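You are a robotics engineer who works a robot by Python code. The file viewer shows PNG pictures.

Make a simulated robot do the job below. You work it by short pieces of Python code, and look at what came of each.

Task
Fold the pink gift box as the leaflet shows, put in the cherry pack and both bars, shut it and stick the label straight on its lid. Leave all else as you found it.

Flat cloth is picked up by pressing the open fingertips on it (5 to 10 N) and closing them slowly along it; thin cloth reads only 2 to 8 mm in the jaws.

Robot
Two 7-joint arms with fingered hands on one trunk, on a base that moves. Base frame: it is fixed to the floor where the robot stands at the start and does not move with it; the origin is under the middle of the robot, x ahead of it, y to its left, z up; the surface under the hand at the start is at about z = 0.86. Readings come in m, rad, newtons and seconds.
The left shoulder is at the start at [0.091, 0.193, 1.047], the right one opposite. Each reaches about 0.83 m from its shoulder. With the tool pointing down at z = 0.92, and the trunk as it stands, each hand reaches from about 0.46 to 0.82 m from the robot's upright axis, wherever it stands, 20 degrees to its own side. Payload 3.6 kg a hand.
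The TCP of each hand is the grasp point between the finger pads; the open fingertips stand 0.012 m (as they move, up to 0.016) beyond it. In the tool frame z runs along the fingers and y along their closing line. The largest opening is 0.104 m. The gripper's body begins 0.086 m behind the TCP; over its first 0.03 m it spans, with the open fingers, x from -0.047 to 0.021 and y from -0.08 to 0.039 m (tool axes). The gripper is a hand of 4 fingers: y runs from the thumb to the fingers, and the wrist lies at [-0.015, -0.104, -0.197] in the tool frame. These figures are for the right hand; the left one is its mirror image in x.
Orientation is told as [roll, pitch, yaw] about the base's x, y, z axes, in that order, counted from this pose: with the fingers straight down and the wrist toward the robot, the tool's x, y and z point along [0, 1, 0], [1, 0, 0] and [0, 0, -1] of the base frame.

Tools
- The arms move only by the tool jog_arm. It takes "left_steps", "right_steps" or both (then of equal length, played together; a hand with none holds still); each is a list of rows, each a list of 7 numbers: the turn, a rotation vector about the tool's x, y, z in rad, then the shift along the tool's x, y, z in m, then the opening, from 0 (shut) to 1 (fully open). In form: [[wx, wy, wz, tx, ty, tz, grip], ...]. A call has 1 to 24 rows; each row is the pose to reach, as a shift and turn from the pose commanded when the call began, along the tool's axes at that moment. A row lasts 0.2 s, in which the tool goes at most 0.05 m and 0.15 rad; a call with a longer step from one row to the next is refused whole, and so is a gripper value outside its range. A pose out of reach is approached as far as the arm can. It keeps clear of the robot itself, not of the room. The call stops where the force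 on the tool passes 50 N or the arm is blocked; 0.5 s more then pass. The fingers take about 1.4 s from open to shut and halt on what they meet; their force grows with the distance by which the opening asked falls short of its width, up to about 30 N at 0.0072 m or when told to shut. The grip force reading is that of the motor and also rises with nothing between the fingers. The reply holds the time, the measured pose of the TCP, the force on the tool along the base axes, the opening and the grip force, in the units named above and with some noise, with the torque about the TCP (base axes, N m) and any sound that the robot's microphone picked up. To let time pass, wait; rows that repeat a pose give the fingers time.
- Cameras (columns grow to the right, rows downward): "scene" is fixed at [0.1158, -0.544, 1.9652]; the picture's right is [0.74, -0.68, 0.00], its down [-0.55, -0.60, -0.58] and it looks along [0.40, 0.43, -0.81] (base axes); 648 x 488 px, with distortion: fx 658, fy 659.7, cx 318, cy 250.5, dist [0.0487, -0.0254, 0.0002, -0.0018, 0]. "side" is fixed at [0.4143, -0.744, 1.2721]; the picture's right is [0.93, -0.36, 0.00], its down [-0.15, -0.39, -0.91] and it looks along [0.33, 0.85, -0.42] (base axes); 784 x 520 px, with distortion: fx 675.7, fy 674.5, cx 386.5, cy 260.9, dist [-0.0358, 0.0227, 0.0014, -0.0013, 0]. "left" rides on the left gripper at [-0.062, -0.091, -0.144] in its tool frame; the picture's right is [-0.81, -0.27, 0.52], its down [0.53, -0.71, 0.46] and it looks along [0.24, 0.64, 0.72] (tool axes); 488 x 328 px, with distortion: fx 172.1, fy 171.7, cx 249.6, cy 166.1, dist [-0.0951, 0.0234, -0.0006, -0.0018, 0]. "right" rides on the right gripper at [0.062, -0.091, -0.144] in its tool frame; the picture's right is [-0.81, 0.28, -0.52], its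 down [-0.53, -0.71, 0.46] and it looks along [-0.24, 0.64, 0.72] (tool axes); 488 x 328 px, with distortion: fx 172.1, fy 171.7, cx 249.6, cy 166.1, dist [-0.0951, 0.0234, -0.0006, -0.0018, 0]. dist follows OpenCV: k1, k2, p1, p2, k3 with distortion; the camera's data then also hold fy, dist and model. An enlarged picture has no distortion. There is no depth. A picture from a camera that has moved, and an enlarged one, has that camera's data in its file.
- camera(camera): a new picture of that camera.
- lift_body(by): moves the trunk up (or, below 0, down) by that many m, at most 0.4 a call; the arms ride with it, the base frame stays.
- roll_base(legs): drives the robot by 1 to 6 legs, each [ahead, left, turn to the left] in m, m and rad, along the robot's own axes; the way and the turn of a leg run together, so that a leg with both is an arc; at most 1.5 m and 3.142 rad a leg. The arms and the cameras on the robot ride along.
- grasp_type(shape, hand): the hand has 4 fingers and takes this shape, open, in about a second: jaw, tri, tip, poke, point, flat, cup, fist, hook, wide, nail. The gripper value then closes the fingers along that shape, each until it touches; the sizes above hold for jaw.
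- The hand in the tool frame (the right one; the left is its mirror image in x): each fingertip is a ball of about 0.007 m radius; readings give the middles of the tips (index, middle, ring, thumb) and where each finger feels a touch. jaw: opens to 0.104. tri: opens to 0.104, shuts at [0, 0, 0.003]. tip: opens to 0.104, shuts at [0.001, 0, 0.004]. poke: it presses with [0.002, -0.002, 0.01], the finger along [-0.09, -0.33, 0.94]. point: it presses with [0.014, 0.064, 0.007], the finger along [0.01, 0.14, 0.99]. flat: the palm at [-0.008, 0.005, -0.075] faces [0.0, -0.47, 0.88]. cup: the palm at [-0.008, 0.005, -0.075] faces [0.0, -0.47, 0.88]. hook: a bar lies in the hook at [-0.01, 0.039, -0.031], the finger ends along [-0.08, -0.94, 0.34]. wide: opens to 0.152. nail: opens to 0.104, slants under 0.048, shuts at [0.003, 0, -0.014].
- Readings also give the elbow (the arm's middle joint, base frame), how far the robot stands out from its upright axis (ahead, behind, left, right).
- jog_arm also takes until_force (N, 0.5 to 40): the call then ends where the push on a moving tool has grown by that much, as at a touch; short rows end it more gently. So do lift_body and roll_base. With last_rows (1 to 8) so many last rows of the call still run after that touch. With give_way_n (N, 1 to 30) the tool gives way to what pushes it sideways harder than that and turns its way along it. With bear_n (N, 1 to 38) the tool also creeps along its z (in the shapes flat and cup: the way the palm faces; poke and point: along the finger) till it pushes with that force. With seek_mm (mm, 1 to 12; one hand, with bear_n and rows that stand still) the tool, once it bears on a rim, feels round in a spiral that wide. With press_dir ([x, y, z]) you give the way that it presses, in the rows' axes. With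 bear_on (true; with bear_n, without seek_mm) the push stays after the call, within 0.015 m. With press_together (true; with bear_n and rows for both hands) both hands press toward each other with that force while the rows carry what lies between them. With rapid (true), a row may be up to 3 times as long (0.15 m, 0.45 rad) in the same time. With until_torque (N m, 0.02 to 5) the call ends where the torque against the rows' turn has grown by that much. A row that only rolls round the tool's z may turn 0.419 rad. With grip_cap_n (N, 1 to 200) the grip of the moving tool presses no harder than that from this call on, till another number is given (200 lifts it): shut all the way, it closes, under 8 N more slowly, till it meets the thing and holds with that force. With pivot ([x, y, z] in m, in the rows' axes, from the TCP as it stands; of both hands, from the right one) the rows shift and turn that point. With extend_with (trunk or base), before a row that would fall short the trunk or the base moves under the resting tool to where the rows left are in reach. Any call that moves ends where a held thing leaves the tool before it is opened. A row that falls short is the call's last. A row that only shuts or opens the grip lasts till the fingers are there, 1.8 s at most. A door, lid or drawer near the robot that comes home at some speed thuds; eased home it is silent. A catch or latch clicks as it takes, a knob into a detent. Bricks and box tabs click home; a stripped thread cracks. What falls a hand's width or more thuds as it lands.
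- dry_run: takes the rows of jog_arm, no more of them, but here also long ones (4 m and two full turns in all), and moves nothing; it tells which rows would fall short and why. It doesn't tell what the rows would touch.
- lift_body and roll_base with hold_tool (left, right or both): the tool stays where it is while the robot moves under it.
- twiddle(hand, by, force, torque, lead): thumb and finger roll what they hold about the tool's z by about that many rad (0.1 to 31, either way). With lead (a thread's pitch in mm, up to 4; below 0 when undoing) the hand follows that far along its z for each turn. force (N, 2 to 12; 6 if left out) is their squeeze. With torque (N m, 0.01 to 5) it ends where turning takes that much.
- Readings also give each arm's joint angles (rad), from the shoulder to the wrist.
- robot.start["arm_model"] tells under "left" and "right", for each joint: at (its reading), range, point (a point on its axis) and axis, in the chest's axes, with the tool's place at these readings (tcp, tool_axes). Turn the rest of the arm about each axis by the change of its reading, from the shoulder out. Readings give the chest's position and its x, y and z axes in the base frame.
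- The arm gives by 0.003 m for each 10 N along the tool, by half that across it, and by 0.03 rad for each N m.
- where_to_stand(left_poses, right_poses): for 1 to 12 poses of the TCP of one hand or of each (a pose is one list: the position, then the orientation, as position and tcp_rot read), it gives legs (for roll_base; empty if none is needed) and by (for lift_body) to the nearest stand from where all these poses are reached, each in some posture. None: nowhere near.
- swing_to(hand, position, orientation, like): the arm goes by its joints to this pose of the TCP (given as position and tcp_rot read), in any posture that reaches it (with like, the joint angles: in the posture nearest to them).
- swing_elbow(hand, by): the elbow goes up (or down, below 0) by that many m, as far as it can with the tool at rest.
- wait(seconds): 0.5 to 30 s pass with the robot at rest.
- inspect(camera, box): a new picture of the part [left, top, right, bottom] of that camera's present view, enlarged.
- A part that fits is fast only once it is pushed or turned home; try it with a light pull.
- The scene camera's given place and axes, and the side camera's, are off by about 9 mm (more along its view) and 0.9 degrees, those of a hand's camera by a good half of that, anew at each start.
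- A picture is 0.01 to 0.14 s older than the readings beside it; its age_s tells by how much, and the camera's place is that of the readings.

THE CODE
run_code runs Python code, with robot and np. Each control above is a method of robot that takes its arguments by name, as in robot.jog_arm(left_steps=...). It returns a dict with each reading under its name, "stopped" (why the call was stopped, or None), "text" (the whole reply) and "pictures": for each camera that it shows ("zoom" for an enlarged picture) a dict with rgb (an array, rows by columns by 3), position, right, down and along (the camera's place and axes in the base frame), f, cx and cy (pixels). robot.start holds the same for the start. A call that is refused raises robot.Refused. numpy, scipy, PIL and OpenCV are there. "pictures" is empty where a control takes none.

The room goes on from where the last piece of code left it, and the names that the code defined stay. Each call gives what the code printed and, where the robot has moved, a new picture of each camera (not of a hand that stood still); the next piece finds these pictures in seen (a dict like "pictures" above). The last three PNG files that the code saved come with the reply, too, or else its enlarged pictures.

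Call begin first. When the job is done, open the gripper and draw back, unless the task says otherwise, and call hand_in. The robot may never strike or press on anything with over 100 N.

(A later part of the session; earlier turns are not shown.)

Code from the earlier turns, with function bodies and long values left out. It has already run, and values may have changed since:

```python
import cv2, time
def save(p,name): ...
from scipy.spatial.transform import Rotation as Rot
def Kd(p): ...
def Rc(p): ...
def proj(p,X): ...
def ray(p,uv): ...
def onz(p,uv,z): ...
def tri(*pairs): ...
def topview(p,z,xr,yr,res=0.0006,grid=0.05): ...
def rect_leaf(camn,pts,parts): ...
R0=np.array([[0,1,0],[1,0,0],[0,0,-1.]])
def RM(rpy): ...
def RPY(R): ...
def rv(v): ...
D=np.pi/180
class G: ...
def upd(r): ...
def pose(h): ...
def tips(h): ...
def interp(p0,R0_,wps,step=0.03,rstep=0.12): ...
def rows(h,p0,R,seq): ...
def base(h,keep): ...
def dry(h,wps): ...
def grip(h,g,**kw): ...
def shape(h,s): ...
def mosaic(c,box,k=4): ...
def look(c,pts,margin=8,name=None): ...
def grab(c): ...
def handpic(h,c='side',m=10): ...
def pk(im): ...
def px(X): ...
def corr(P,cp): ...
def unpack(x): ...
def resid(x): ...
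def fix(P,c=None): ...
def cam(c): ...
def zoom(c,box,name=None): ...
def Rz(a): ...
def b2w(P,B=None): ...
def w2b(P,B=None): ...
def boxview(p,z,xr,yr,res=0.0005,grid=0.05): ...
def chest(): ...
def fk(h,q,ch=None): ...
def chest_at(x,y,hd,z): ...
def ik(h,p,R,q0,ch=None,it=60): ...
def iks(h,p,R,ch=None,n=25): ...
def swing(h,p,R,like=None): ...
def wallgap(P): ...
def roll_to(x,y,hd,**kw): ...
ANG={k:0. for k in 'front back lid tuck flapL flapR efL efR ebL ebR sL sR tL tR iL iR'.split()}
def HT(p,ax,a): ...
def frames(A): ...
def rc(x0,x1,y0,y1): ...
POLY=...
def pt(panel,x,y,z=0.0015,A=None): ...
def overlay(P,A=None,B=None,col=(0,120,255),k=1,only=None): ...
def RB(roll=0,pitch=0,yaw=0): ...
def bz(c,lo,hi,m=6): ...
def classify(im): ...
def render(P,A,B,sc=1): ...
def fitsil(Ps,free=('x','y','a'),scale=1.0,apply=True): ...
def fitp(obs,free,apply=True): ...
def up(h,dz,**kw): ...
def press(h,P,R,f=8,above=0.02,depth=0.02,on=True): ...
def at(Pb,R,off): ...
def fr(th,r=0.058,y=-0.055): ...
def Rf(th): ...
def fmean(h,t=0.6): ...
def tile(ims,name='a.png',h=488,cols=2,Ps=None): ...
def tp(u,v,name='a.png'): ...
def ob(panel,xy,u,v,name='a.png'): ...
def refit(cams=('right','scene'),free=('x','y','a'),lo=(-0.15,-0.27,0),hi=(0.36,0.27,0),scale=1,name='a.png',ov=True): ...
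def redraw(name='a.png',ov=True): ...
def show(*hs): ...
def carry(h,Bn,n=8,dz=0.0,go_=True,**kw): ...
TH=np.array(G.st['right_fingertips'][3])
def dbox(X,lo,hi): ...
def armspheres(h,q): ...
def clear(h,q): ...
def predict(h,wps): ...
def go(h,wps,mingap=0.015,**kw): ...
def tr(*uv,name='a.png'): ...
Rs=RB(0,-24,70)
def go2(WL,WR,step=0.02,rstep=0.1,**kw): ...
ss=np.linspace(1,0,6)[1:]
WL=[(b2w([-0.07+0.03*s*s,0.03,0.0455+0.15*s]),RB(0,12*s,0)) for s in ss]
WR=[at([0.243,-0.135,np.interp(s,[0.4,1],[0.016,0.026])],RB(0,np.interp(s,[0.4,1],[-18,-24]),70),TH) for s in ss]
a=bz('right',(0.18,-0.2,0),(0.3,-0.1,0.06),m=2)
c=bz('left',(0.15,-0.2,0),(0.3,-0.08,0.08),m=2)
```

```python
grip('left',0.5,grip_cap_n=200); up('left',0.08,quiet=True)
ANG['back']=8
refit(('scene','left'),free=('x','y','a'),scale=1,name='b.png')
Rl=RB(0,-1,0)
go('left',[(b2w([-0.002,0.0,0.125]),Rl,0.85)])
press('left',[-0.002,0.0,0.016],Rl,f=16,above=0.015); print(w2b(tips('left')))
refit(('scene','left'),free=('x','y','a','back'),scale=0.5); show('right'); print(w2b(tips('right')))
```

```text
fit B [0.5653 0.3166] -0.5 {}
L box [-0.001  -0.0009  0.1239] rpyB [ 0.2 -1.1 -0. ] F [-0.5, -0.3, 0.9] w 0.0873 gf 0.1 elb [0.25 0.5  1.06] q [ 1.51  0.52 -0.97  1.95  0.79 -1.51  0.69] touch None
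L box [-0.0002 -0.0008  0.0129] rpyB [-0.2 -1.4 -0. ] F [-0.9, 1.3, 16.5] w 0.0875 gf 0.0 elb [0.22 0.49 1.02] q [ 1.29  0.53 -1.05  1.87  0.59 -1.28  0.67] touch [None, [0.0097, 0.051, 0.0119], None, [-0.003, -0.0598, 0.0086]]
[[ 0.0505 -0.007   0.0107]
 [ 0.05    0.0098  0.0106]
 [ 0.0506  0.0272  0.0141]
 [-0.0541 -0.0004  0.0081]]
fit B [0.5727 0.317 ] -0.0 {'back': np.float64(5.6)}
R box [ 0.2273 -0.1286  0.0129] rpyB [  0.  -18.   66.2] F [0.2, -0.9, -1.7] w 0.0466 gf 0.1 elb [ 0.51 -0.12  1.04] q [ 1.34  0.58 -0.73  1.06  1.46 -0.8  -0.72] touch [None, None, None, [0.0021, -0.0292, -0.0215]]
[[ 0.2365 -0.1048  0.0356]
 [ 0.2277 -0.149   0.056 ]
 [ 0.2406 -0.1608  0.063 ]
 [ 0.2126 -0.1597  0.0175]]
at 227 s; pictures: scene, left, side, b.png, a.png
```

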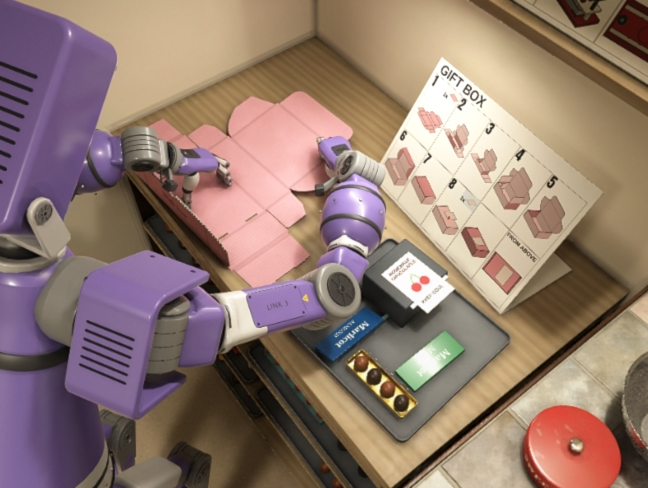

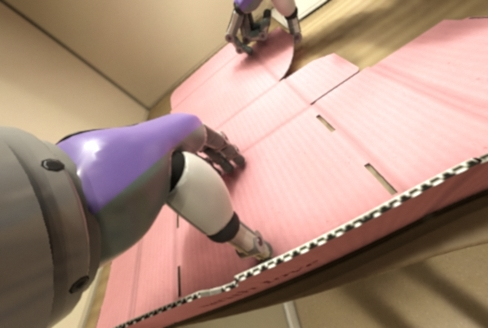

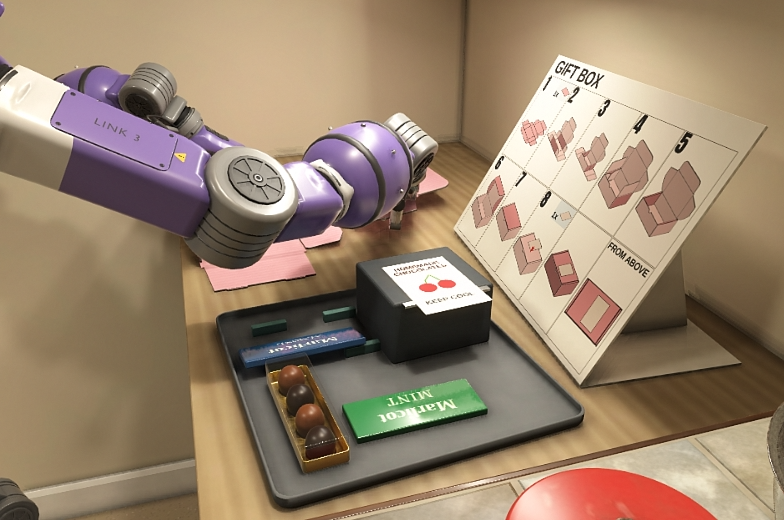

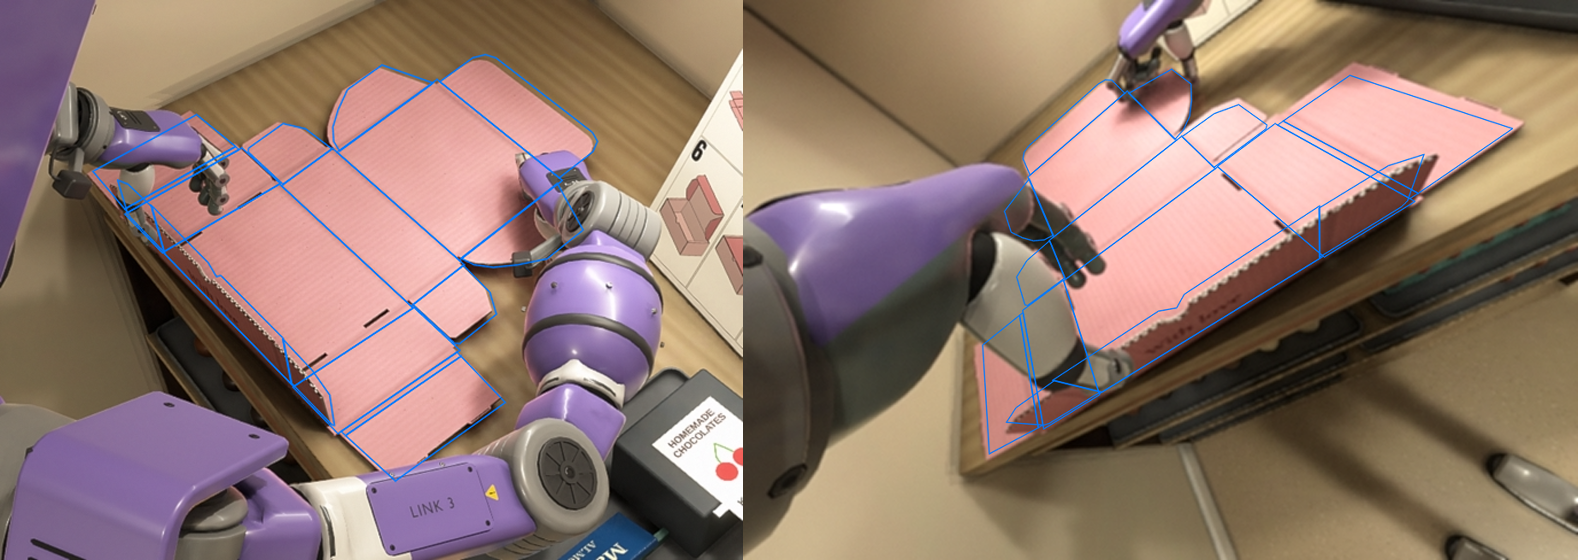

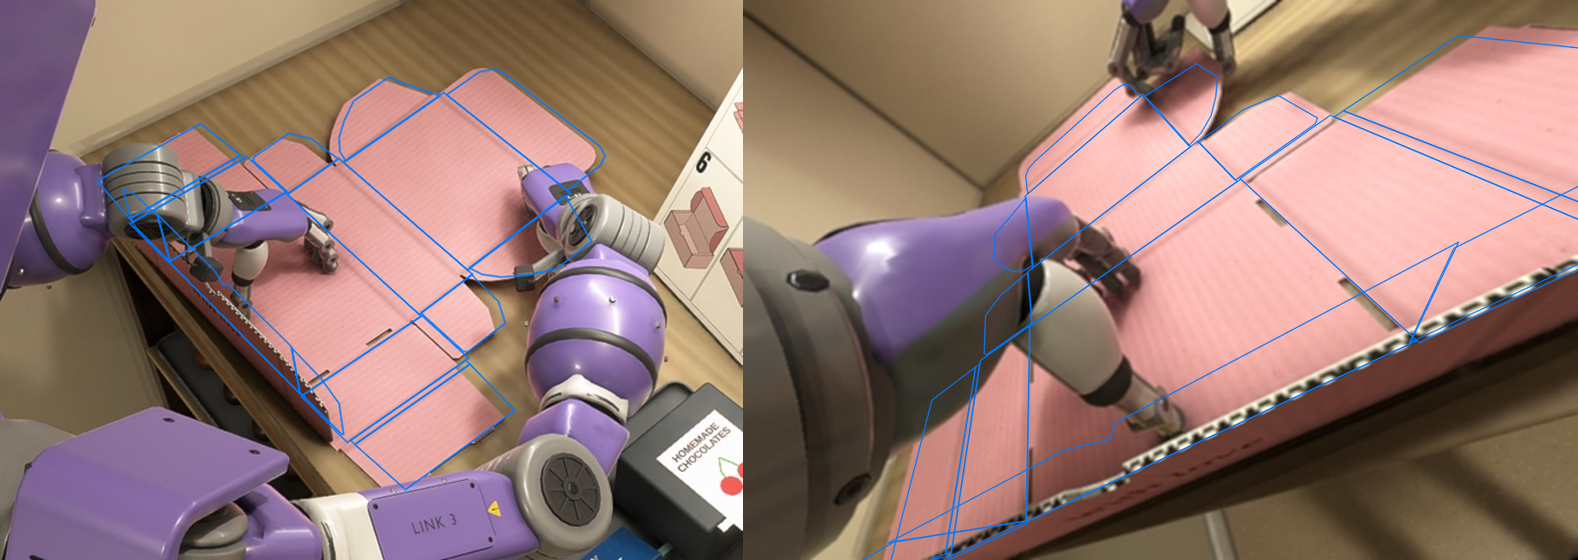

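```python
print(tr((1365,303),(318,378)),tr((1271,212),(379,338)))
fitp([ob('base',(-0.039,-0.1095,0.003),1365,303),ob('base',(0.039,-0.1095,0.003),1271,212),ob('base',(-0.039,-0.1095,0.003),318,378),ob('base',(0.039,-0.1095,0.003),379,338),
      ob('flapL',(0.263,0.169,0.003),378,79),ob('lid',(0.149,0.105,0.003),333,164),ob('lid',(0.149,-0.105,0.003),462,278),ob('lid',(0.149,-0.105,0.003),1202,141)],['x','y','a','back'])
redraw(); print(w2b(tips('right')),w2b(tips('left')))
```

```text
(array([-0.0521, -0.1117,  0.0042]), [0.0005, 0.0005]) (array([ 0.0245, -0.1123,  0.0053]), [0.0009, 0.0009])
fit B [0.5591 0.314 ] -0.1 {'back': np.float64(7.7)} res [ 1.   0.   0.9  1.3 -0.1  1.6  1.2  0.3  1.1 -0.2  2.3  1.4 -1.5 -3.1 -3.1  2.3]
[[ 0.2502 -0.1016  0.0356]
 [ 0.2415 -0.1459  0.056 ]
 [ 0.2543 -0.1576  0.063 ]
 [ 0.2263 -0.1565  0.0175]] [[ 0.0568 -0.0048  0.0107]
 [ 0.0563  0.012   0.0106]
 [ 0.057   0.0294  0.0141]
 [-0.0479  0.0026  0.0081]]
at 227 s; pictures: a.png
```

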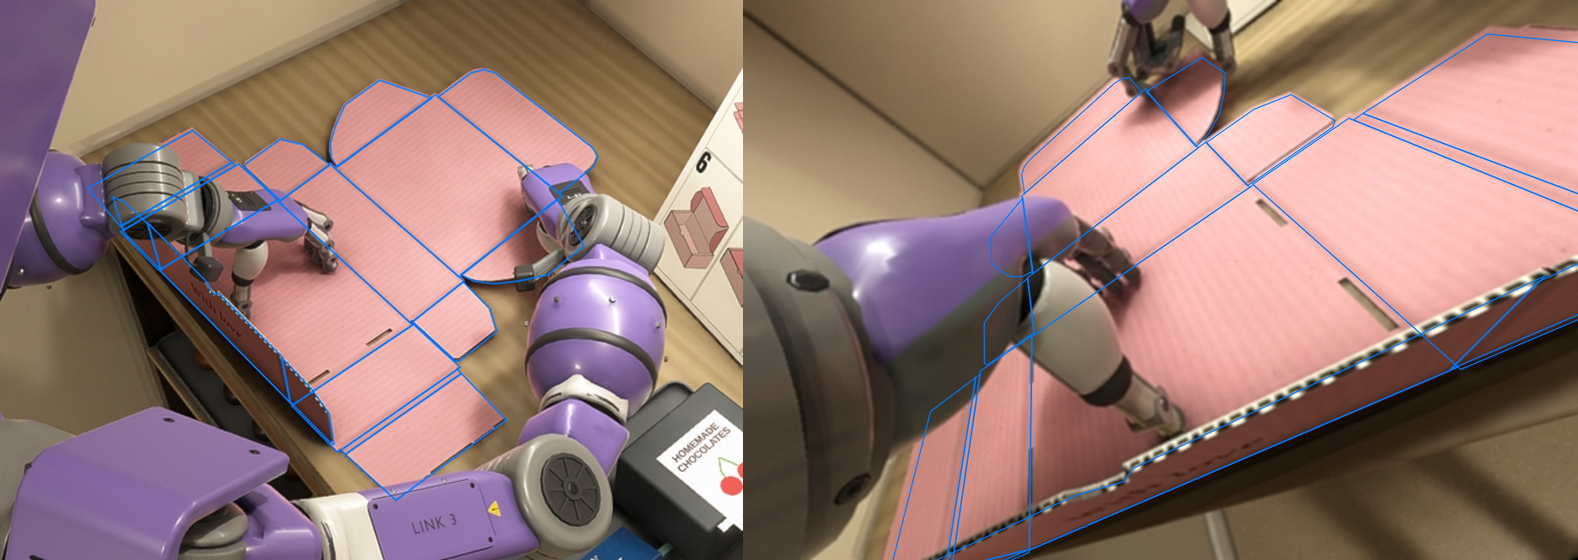

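```python
p,R=pose('right'); th0=w2b(tips('right'))[3]; Rb0=Rz(-G.B[2])@R
def lidarc(a):
    Rr=rv([0,-a*D,0]); c=np.array([0.075,0,0.0015]); ex=rv([-np.sin(66*D)*(-6*D),np.cos(66*D)*(-6*D),0]) if a>3 else np.eye(3)
    return at(c+Rr@(th0+[0.002,0.001,0]-c),Rz(G.B[2])@Rr@ex@Rb0,TH)
W=[lidarc(a) for a in np.arange(5,78,6)]
print(predict('right',W)); dry('right',W)
go('right',W[:5],step=0.012,rstep=0.06); print(fmean('right'))
ANG['back']=37
refit(('scene','left'),free=None,lo=(-0.1,-0.2,0),hi=(0.3,0.2,0.2));
```

```text
{'ok': True, 'near': 'tray', 'gap': 0.013, 'margin': 0.39, 'q': array([ 0.52,  0.59, -0.33,  2.12,  0.13, -0.12, -0.7 ]), 'elb': array([ 0.35, -0.21,  0.93])}
every row is in reach
right fingertips at the last pose, as now bent (base frame): [[0.634, 0.211, 1.042], [0.616, 0.166, 1.037], [0.613, 0.154, 1.05], [0.652, 0.159, 1.014]]
R box [ 0.2138 -0.1243  0.0962] rpyB [-31.9 -32.4  81.5] F [0.4, -0.4, -1.9] w 0.0472 gf 0.1 elb [ 0.47 -0.19  1.01] q [ 1.08  0.75 -0.62  1.64  1.01 -0.45 -0.56] touch [None, None, None, [0.0027, -0.0285, -0.0193]]
[ 0.5 -0.2 -2.2]
at 230 s; pictures: scene, right, side, a.png
```

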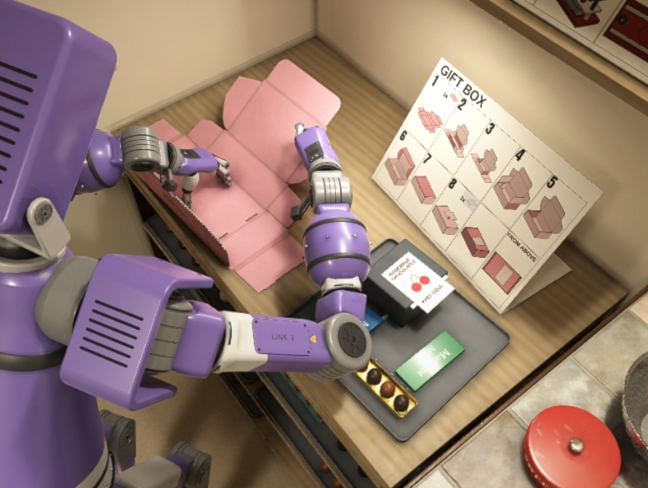

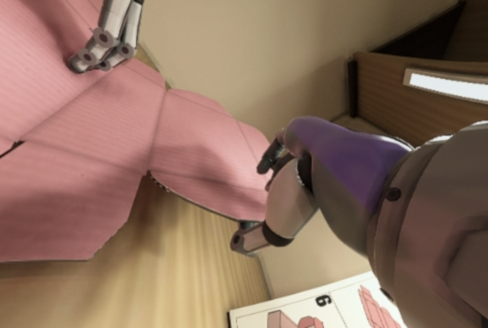

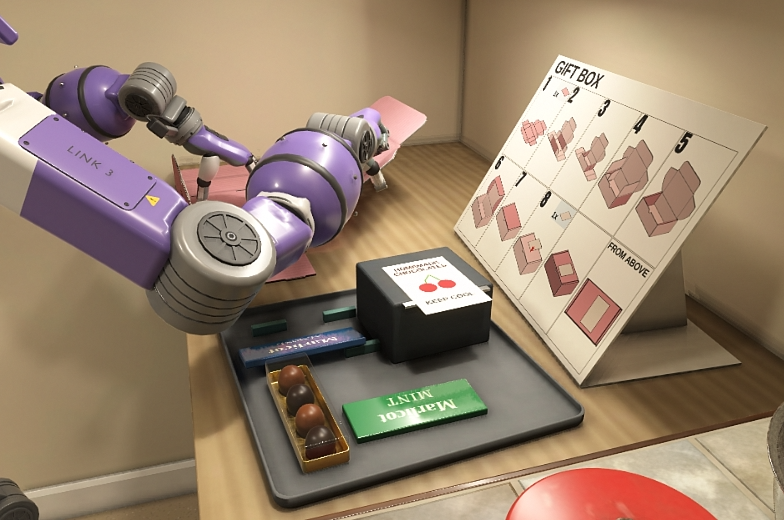

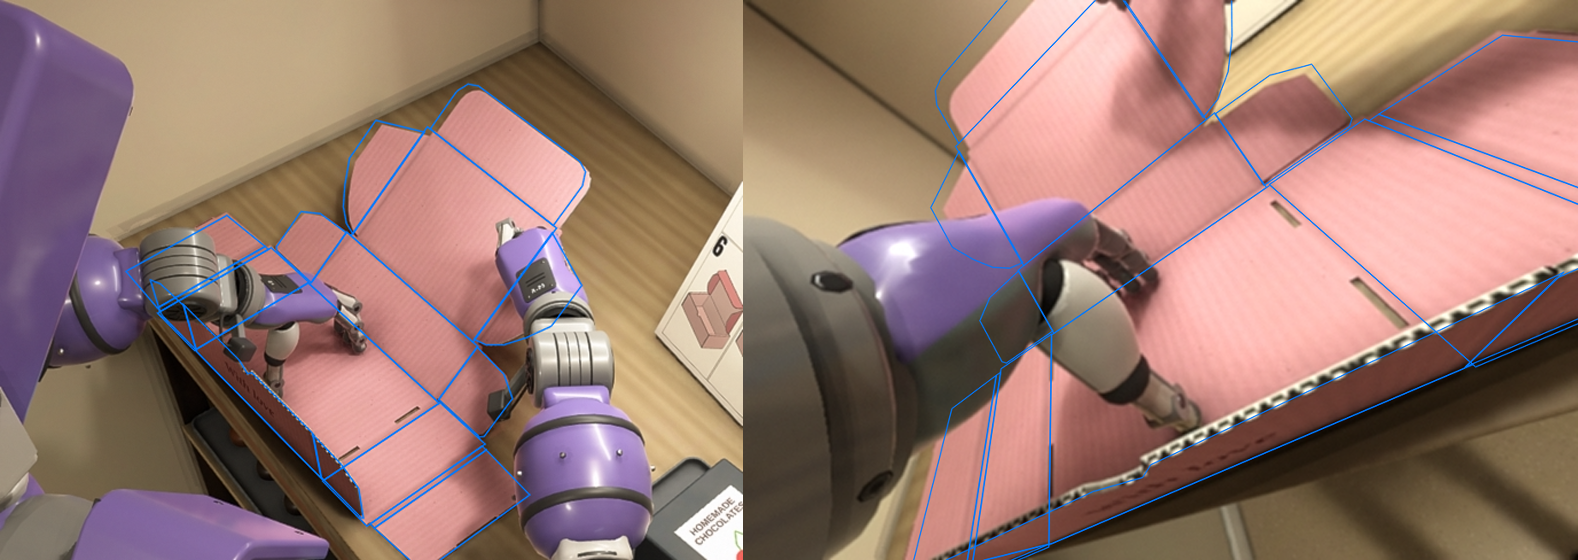

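```python
upd(robot.swing_elbow(hand='right',by=0.08)); show('right')
W=[lidarc(a) for a in np.arange(35,84,6)]
print(predict('right',W)); dry('right',W)
go('right',W,step=0.012,rstep=0.06); print(fmean('right'))
ANG['back']=88
refit(('scene','left','right','side'),free=None,lo=(-0.1,-0.2,0),hi=(0.15,0.2,0.28));
```

```text
R box [ 0.2135 -0.1242  0.096 ] rpyB [-32.  -32.4  81.4] F [0.3, -0.1, -1.6] w 0.0466 gf 0.0 elb [ 0.5  -0.22  1.08] q [ 1.43  0.94 -1.19  1.64  0.62 -0.2   0.15] touch [None, None, None, [0.0021, -0.0266, -0.0194]]
{'ok': True, 'near': 'tray', 'gap': 0.012, 'margin': 0.38, 'q': array([ 0.47,  0.57, -0.34,  2.13, -0.58, -0.03, -0.11]), 'elb': array([ 0.33, -0.21,  0.92])}
every row is in reach
right fingertips at the last pose, as now bent (base frame): [[0.615, 0.209, 1.041], [0.598, 0.163, 1.034], [0.594, 0.152, 1.047], [0.636, 0.157, 1.016]]
Traceback (most recent call last):
  File "code52", line 5, in <module>
    go('right',W,step=0.012,rstep=0.06); print(fmean('right'))
    ~~^^^^^^^^^^^^^^^^^^^^^^^^^^^^^^^^^
  File "code42", line 24, in go
    if pr['gap']<(max(mingap,0.03) if pr['near']=='wall' else mingap): raise Exception('too near %s'%pr)
                                                                       ^^^^^^^^^^^^^^^^^^^^^^^^^^^^^^^^^
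Exception: too near {'ok': True, 'near': 'tray', 'gap': 0.012, 'margin': 0.38, 'q': array([ 0.47,  0.57, -0.34,  2.13, -0.58, -0.03, -0.11]), 'elb': array([ 0.33, -0.21,  0.92])}
at 232 s; pictures: scene, side
```

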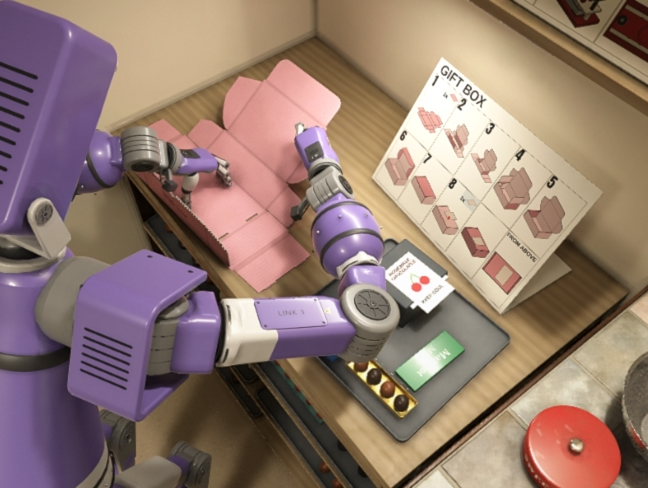

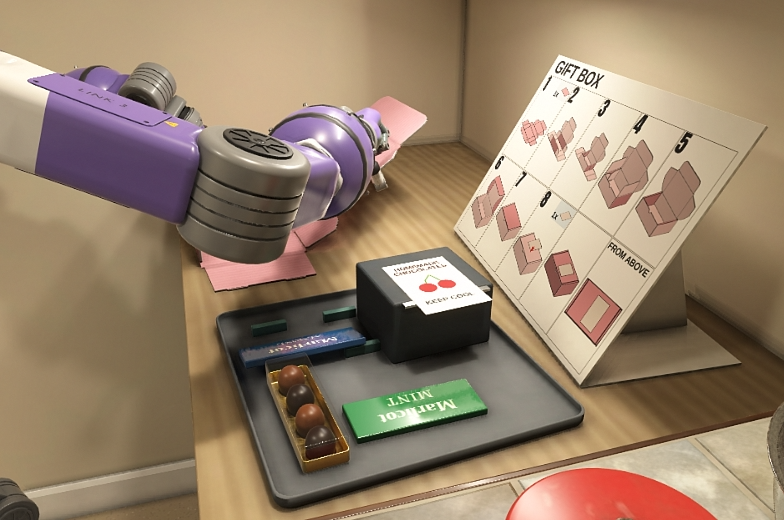

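```python
def lidarc(a):
    Rr=rv([0,-a*D,0]); c=np.array([0.075,0,0.0015]); ex=rv([-np.sin(66*D)*(-6*D),np.cos(66*D)*(-6*D),0])
    return at(c+Rr@(th0+[0.002,0.001,0]-c),Rz(G.B[2])@Rr@Rz(np.interp(a,[29,70],[0,32])*D)@ex@Rb0,TH)
W=[lidarc(a) for a in np.arange(35,84,6)]
print(predict('right',W))
for i in range(0,9,3): go('right',W[i:i+3],step=0.012,rstep=0.06)
print(fmean('right'))
ANG['back']=88
refit(('scene','left','right','side'),free=None,lo=(-0.1,-0.2,0),hi=(0.15,0.2,0.28));
```

```text
{'ok': True, 'near': 'disp', 'gap': 0.068, 'margin': 0.25, 'q': array([ 1.32,  1.12, -1.23,  2.26, -0.12, -0.48, -0.21]), 'elb': array([ 0.47, -0.27,  1.09])}
R box [ 0.1722 -0.1243  0.1293] rpyB [-51.4 -23.2 102.4] F [1.8, -0.4, -2.1] w 0.0467 gf 0.1 elb [ 0.49 -0.24  1.11] q [ 1.53  1.05 -1.31  1.84  0.52 -0.16 -0.04] touch [None, None, None, [0.0022, -0.0262, -0.0198]]
R box [ 0.1235 -0.1225  0.1433] rpyB [-65.3  -6.2 113.4] F [1.6, -1.0, 0.1] w 0.0466 gf 0.1 elb [ 0.49 -0.26  1.13] q [ 1.61  1.12 -1.42  2.06  0.31 -0.29 -0.18] touch [None, None, None, [0.0014, -0.0249, -0.0185]]
R box [ 0.0779 -0.1231  0.1519] rpyB [-80.4   4.8 115.1] F [1.6, 0.0, -0.2] w 0.0467 gf 0.2 elb [ 0.47 -0.27  1.1 ] q [ 1.36  1.13 -1.28  2.26 -0.14 -0.47 -0.18] touch [None, None, None, [0.0009, -0.0251, -0.0184]]
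[ 1.1  0.5 -1.1]
at 239 s; pictures: scene, right, side, a.png
```

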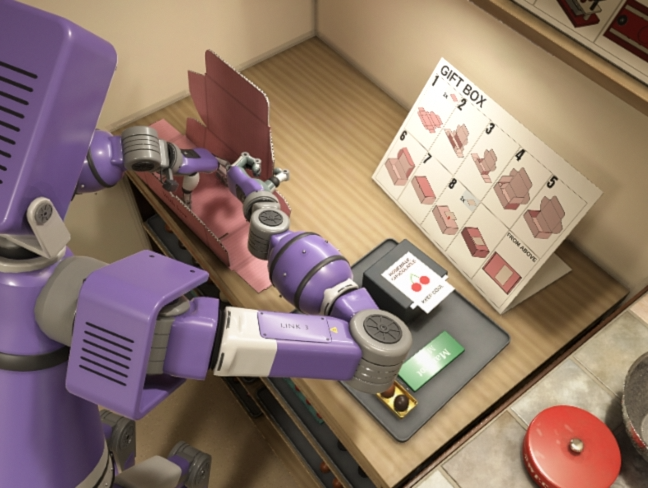

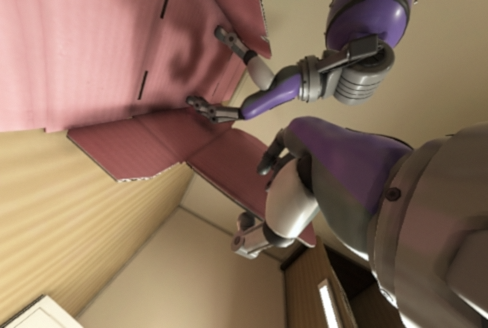

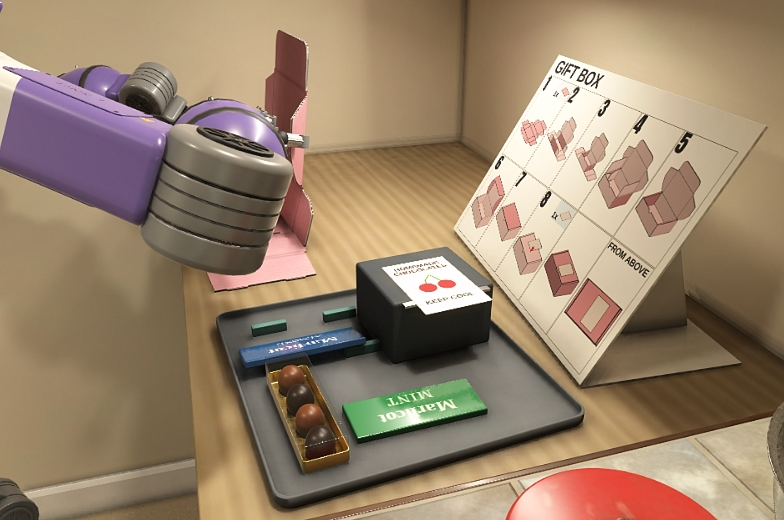

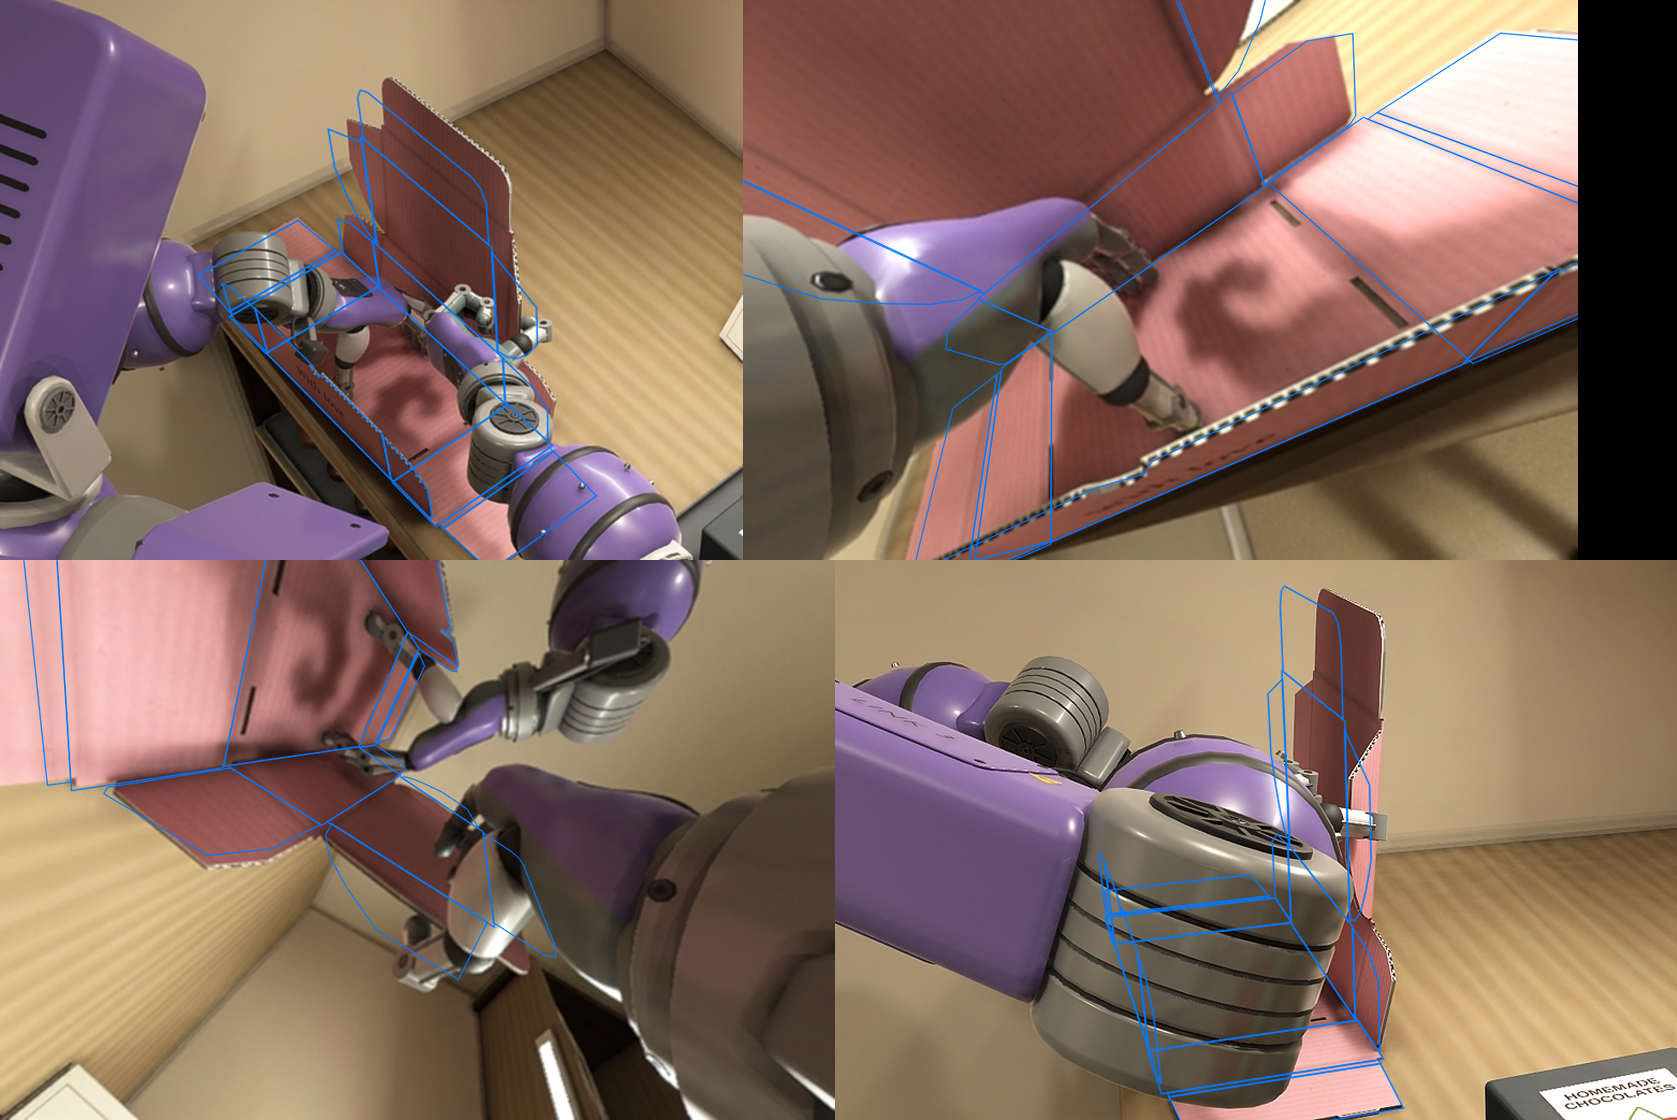

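```python
W=[lidarc(a) for a in np.arange(77,40,-6)]
go('right',W,step=0.015,rstep=0.08)
p,R=pose('right'); go('right',[(p+Rz(G.B[2])@[0,-0.035,0],R)],step=0.01)
p,R=pose('right'); go('right',[(p+Rz(G.B[2])@[-0.02,-0.06,0.02],R)],step=0.02)
go('right',[(b2w([0.05,-0.30,0.17]),RB(0,-5,70))])
ANG['back']=55
refit(('scene','left','right','side'),free=None,lo=(-0.1,-0.2,0),hi=(0.28,0.2,0.25));
```

```text
R box [ 0.187  -0.1232  0.1194] rpyB [-45.7 -27.4  96.1] F [0.5, 0.5, 0.7] w 0.0472 gf 0.1 elb [ 0.5  -0.23  1.1 ] q [ 1.48  1.02 -1.27  1.77  0.51 -0.16  0.06] touch [None, None, None, [0.0025, -0.0261, -0.0203]]
R box [ 0.1879 -0.1593  0.1197] rpyB [-45.7 -27.4  96.1] F [0.5, 0.2, -0.7] w 0.0472 gf 0.0 elb [ 0.48 -0.26  1.12] q [ 1.51  1.12 -1.32  1.79  0.55 -0.08  0.06] touch None
R box [ 0.1688 -0.218   0.1394] rpyB [-45.7 -27.4  96.1] F [-0.5, -0.4, -0.7] w 0.0472 gf 0.0 elb [ 0.45 -0.31  1.15] q [ 1.6   1.33 -1.44  1.92  0.59  0.01  0.08] touch None
R box [ 0.047  -0.2996  0.1705] rpyB [ 0.2 -5.  70.1] F [0.1, -0.1, 0.6] w 0.0471 gf 0.0 elb [ 0.41 -0.34  1.21] q [ 2.76  1.5  -2.23  2.13  1.8  -0.88 -0.22] touch None
at 248 s; pictures: scene, right, side, a.png
```

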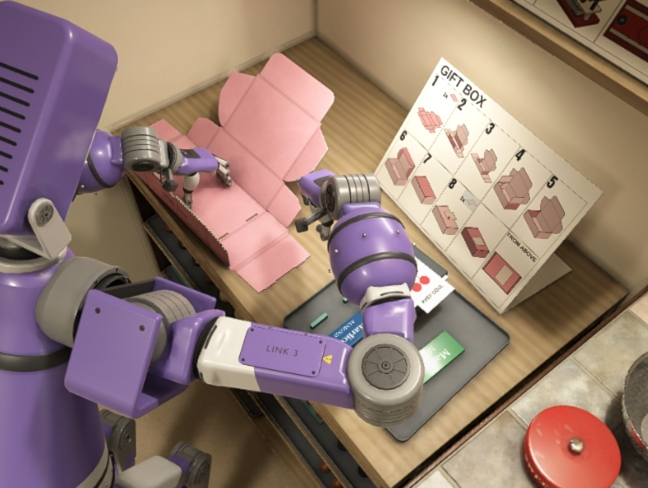

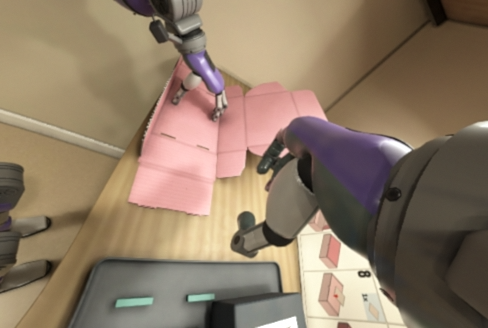

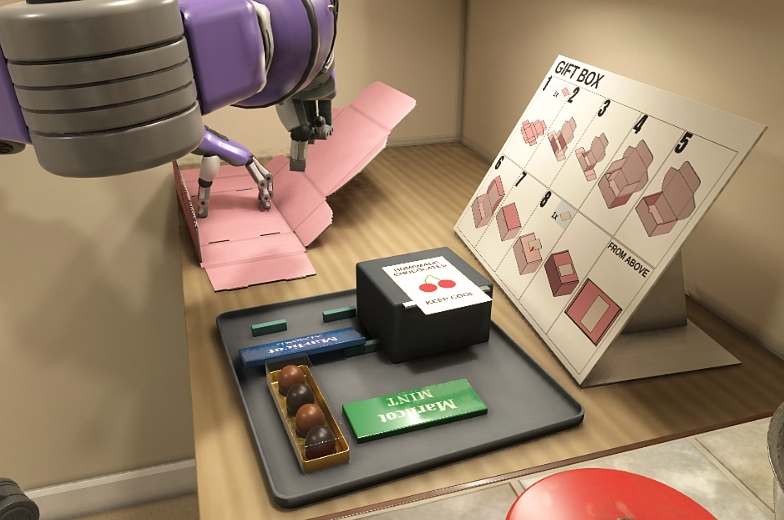

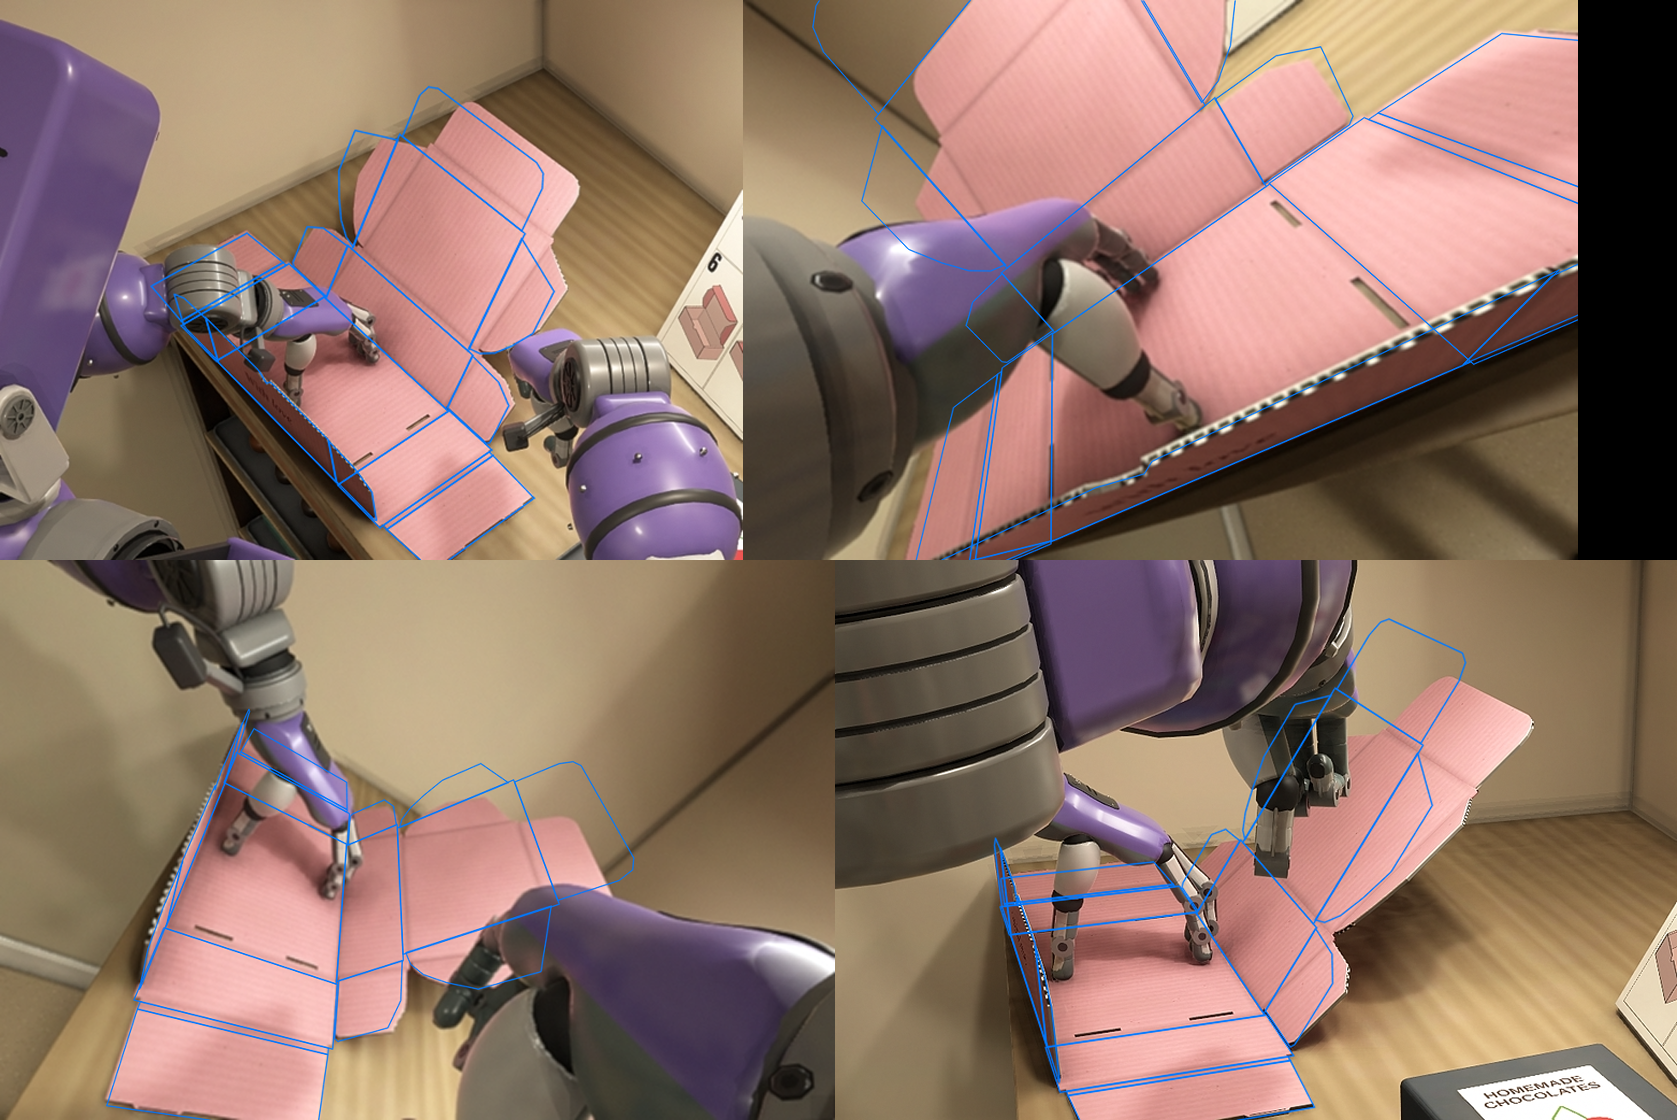

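```python
fitp([ob('lid',(0.2925,0.105),430,143),ob('lid',(0.2925,-0.105),553,240),ob('flapR',(0.263,-0.169),567,287),ob('lid',(0.2925,-0.105),1477,790),ob('flapR',(0.263,-0.169),1466,822),
      ob('ebR',(0.13,-0.183),1345,997),ob('ebR',(0.13,-0.183),1340,98),ob('back',(0.147,-0.113),1334,934),ob('flapL',(0.263,0.169),484,797)][:6]+[ob('back',(0.147,-0.113),1334,934),ob('flapL',(0.263,0.169),484,797)],['back','lid','flapR'])
shape('right','point'); fmean('right',0.8); TIP=np.array(G.st['right_fingertips'][0]); print(G.st['right_fingertips'])
def handsph(h,p,R,shape_=None,tipsT=None):
    """spheres (world) of the hand"""
    s=1 if h=='right' else -1; T=np.array(G.st[h+'_fingertips'] if tipsT is None else tipsT)*[s,1,1]; S=[]
    for i,m in enumerate(([0.004,0.026,-0.076],[-0.014,0.028,-0.083],[-0.032,0.027,-0.084])):
        m=np.array(m); L=(0.042,0.027,0.017); t=T[i]
        best=None
        for a2 in np.linspace(0,2.0,41):
            an=np.array([0,a2,a2*1.7]); pts=np.cumsum(np.c_[-np.sin(an),np.cos(an)]*np.array(L)[:,None],0)
            e=abs(np.linalg.norm(pts[-1])-np.linalg.norm((t-m)[1:]))
            if best is None or e<best[0]: best=(e,pts)
        pts=best[1]; z=pts[:,0]+1j*pts[:,1]; z=z*((t-m)[1]+1j*(t-m)[2])/z[-1]
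        P=[m]+[m+np.array([(t[0]-m[0])*f,c.real,c.imag]) for f,c in zip((0.5,0.8,1),z)]
        for a,b in zip(P[:-1],P[1:]): S+=[(a+(b-a)*f,0.009,'f%d'%i) for f in (0,0.5)]
        S.append((t,0.0075,'tip%d'%i))
    m=np.array([0.003,-0.04,-0.06]); t=T[3]
    if np.linalg.norm(t-m)>0.066: m=t+(np.array([0.003,-0.033,-0.095])-t)*0.6
    d=t-m; k=np.sqrt(max(0,0.032**2-(np.linalg.norm(d)/2)**2)); n=np.array([0,-d[2],d[1]]); n/=np.linalg.norm(n); ip=m+d*0.62+n*k*0.85
    S+=[(m+(ip-m)*f,0.011-0.002*f,'th') for f in (0,0.33,0.66,1)]+[((ip+t)/2,0.008,'th'),(t,0.0075,'tip3')]
    S+=[(np.array([0.003,-0.033,-0.095])*f+m*(1-f),0.016,'thb') for f in (0.5,1)]
    for x in (0.002,-0.015,-0.032):
        S+=[(np.array([x,y,z]),r,'palm') for y,z,r in ((0.018,-0.087,0.013),(-0.002,-0.097,0.016),(-0.025,-0.112,0.02))]
    S+=[(np.array([-0.015,-0.06,-0.14]),0.036,'flange'),(np.array([-0.015,-0.104,-0.197]),0.058,'wrist'),(np.array([0.062,-0.093,-0.15]),0.02,'cam'),(np.array([0.035,-0.08,-0.15]),0.012,'cam')]
    return p+(np.array([a for a,b,c in S])*[s,1,1])@R.T,np.array([b for a,b,c in S]),[c for a,b,c in S]
def boxgap(h,p,R,A=None,tipsT=None,lim=0.004,skip=()):
    X,r,nm=handsph(h,p,R,tipsT=tipsT); Xb=w2b(X); T=frames({**ANG,**(A or {})}); out={}
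    for n,pl in POLY.items():
        if n in skip: continue
        L=(np.c_[Xb,np.ones(len(Xb))]@np.linalg.inv(T[n]).T)[:,:3]; c=(np.array(pl)*1000).astype(np.float32)
        d2=np.array([max(0,-cv2.pointPolygonTest(c,(float(a*1000),float(b*1000)),True)/1000) for a,b in L[:,:2]])
        d=np.hypot(d2,L[:,2]-0.0015)-r-0.0015
        for i in np.where(d<lim)[0]: out[(n,nm[i])]=min(out.get((n,nm[i]),9),round(float(d[i])*1000))
    for i in np.where((Xb[:,2]-r<lim)&(X[:,0]>0.45))[0]: out[('table',nm[i])]=round(float(Xb[i,2]-r[i])*1000)
    return out
for th,yaw,pit,roll,r_,y in ((45,110,-25,0,0.11,-0.10),(45,110,-25,20,0.11,-0.10),(45,100,-20,35,0.10,-0.10),(45,100,-10,45,0.09,-0.095),(70,100,-15,30,0.075,-0.095),(90,100,-20,15,0.06,-0.09),(127,80,-20,0,0.058,-0.08)):
    Rr=Rz(G.B[2])@Rz(yaw*D)@rv([0,pit*D,0])@R0; Rr=Rz(G.B[2])@rv([0,roll*D,0])@Rz(-G.B[2])@Rr
    w=at(pt('back',0.075+r_,y,-0.008,A={'back':th}),Rr,TIP); o=iks('right',w[0],w[1],n=6)
    print(th,yaw,pit,roll,boxgap('right',*w,A={'back':th}),[(round(m,2),{k:round(v,3) for k,v in clear('right',q).items() if v<0.05}) for m,q,e in o[:2]])
```

```text
fit B [0.5591 0.314 ] -0.1 {'back': np.float64(43.0), 'lid': np.float64(-3.2), 'flapR': np.float64(17.0)} res [-0.   1.   0.3  0.8  0.6  2.9 -0.3  0.7 -3.8  2.3  0.5 -5.  -1.2  4.1  0.8  0.5]
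[[0.0134, 0.0621, -0.0002], [-0.01, -0.0067, -0.0583], [-0.025, -0.0088, -0.0619], [0.0179, 0.0314, -0.0271]]
45 110 -25 0 {('lid', 'f0'): -8, ('lid', 'tip0'): -2, ('flapR', 'f0'): -10, ('flapR', 'tip0'): -1, ('flapR', 'f1'): -2, ('flapR', 'palm'): -8} []
45 110 -25 20 {('lid', 'f0'): -5, ('lid', 'tip0'): -2, ('flapR', 'f0'): -5, ('flapR', 'tip0'): -1} []
45 100 -20 35 {('lid', 'f0'): -3, ('lid', 'tip0'): -1, ('flapR', 'f0'): -3, ('flapR', 'tip0'): 0} []
45 100 -10 45 {('lid', 'f0'): -1, ('lid', 'tip0'): -1, ('flapR', 'f0'): 1, ('flapR', 'tip0'): 3} []
70 100 -15 30 {('back', 'tip0'): 1, ('lid', 'f0'): 1, ('lid', 'tip0'): 0, ('flapR', 'f0'): 3, ('flapR', 'tip0'): 4} [(np.float64(0.57), {}), (np.float64(0.54), {})]
90 100 -20 15 {('back', 'f0'): 2, ('back', 'tip0'): 0, ('lid', 'f0'): 3} [(np.float64(0.95), {'disp': np.float64(0.049)}), (np.float64(0.85), {})]
127 80 -20 0 {('back', 'f0'): 4, ('back', 'tip0'): 1, ('back', 'tip3'): 2, ('flapR', 'tip3'): 4, ('ebR', 'th'): 0, ('ebR', 'tip3'): 2} [(np.float64(0.61), {}), (np.float64(0.61), {})]
at 250 s; pictures: scene, right, left, side
```

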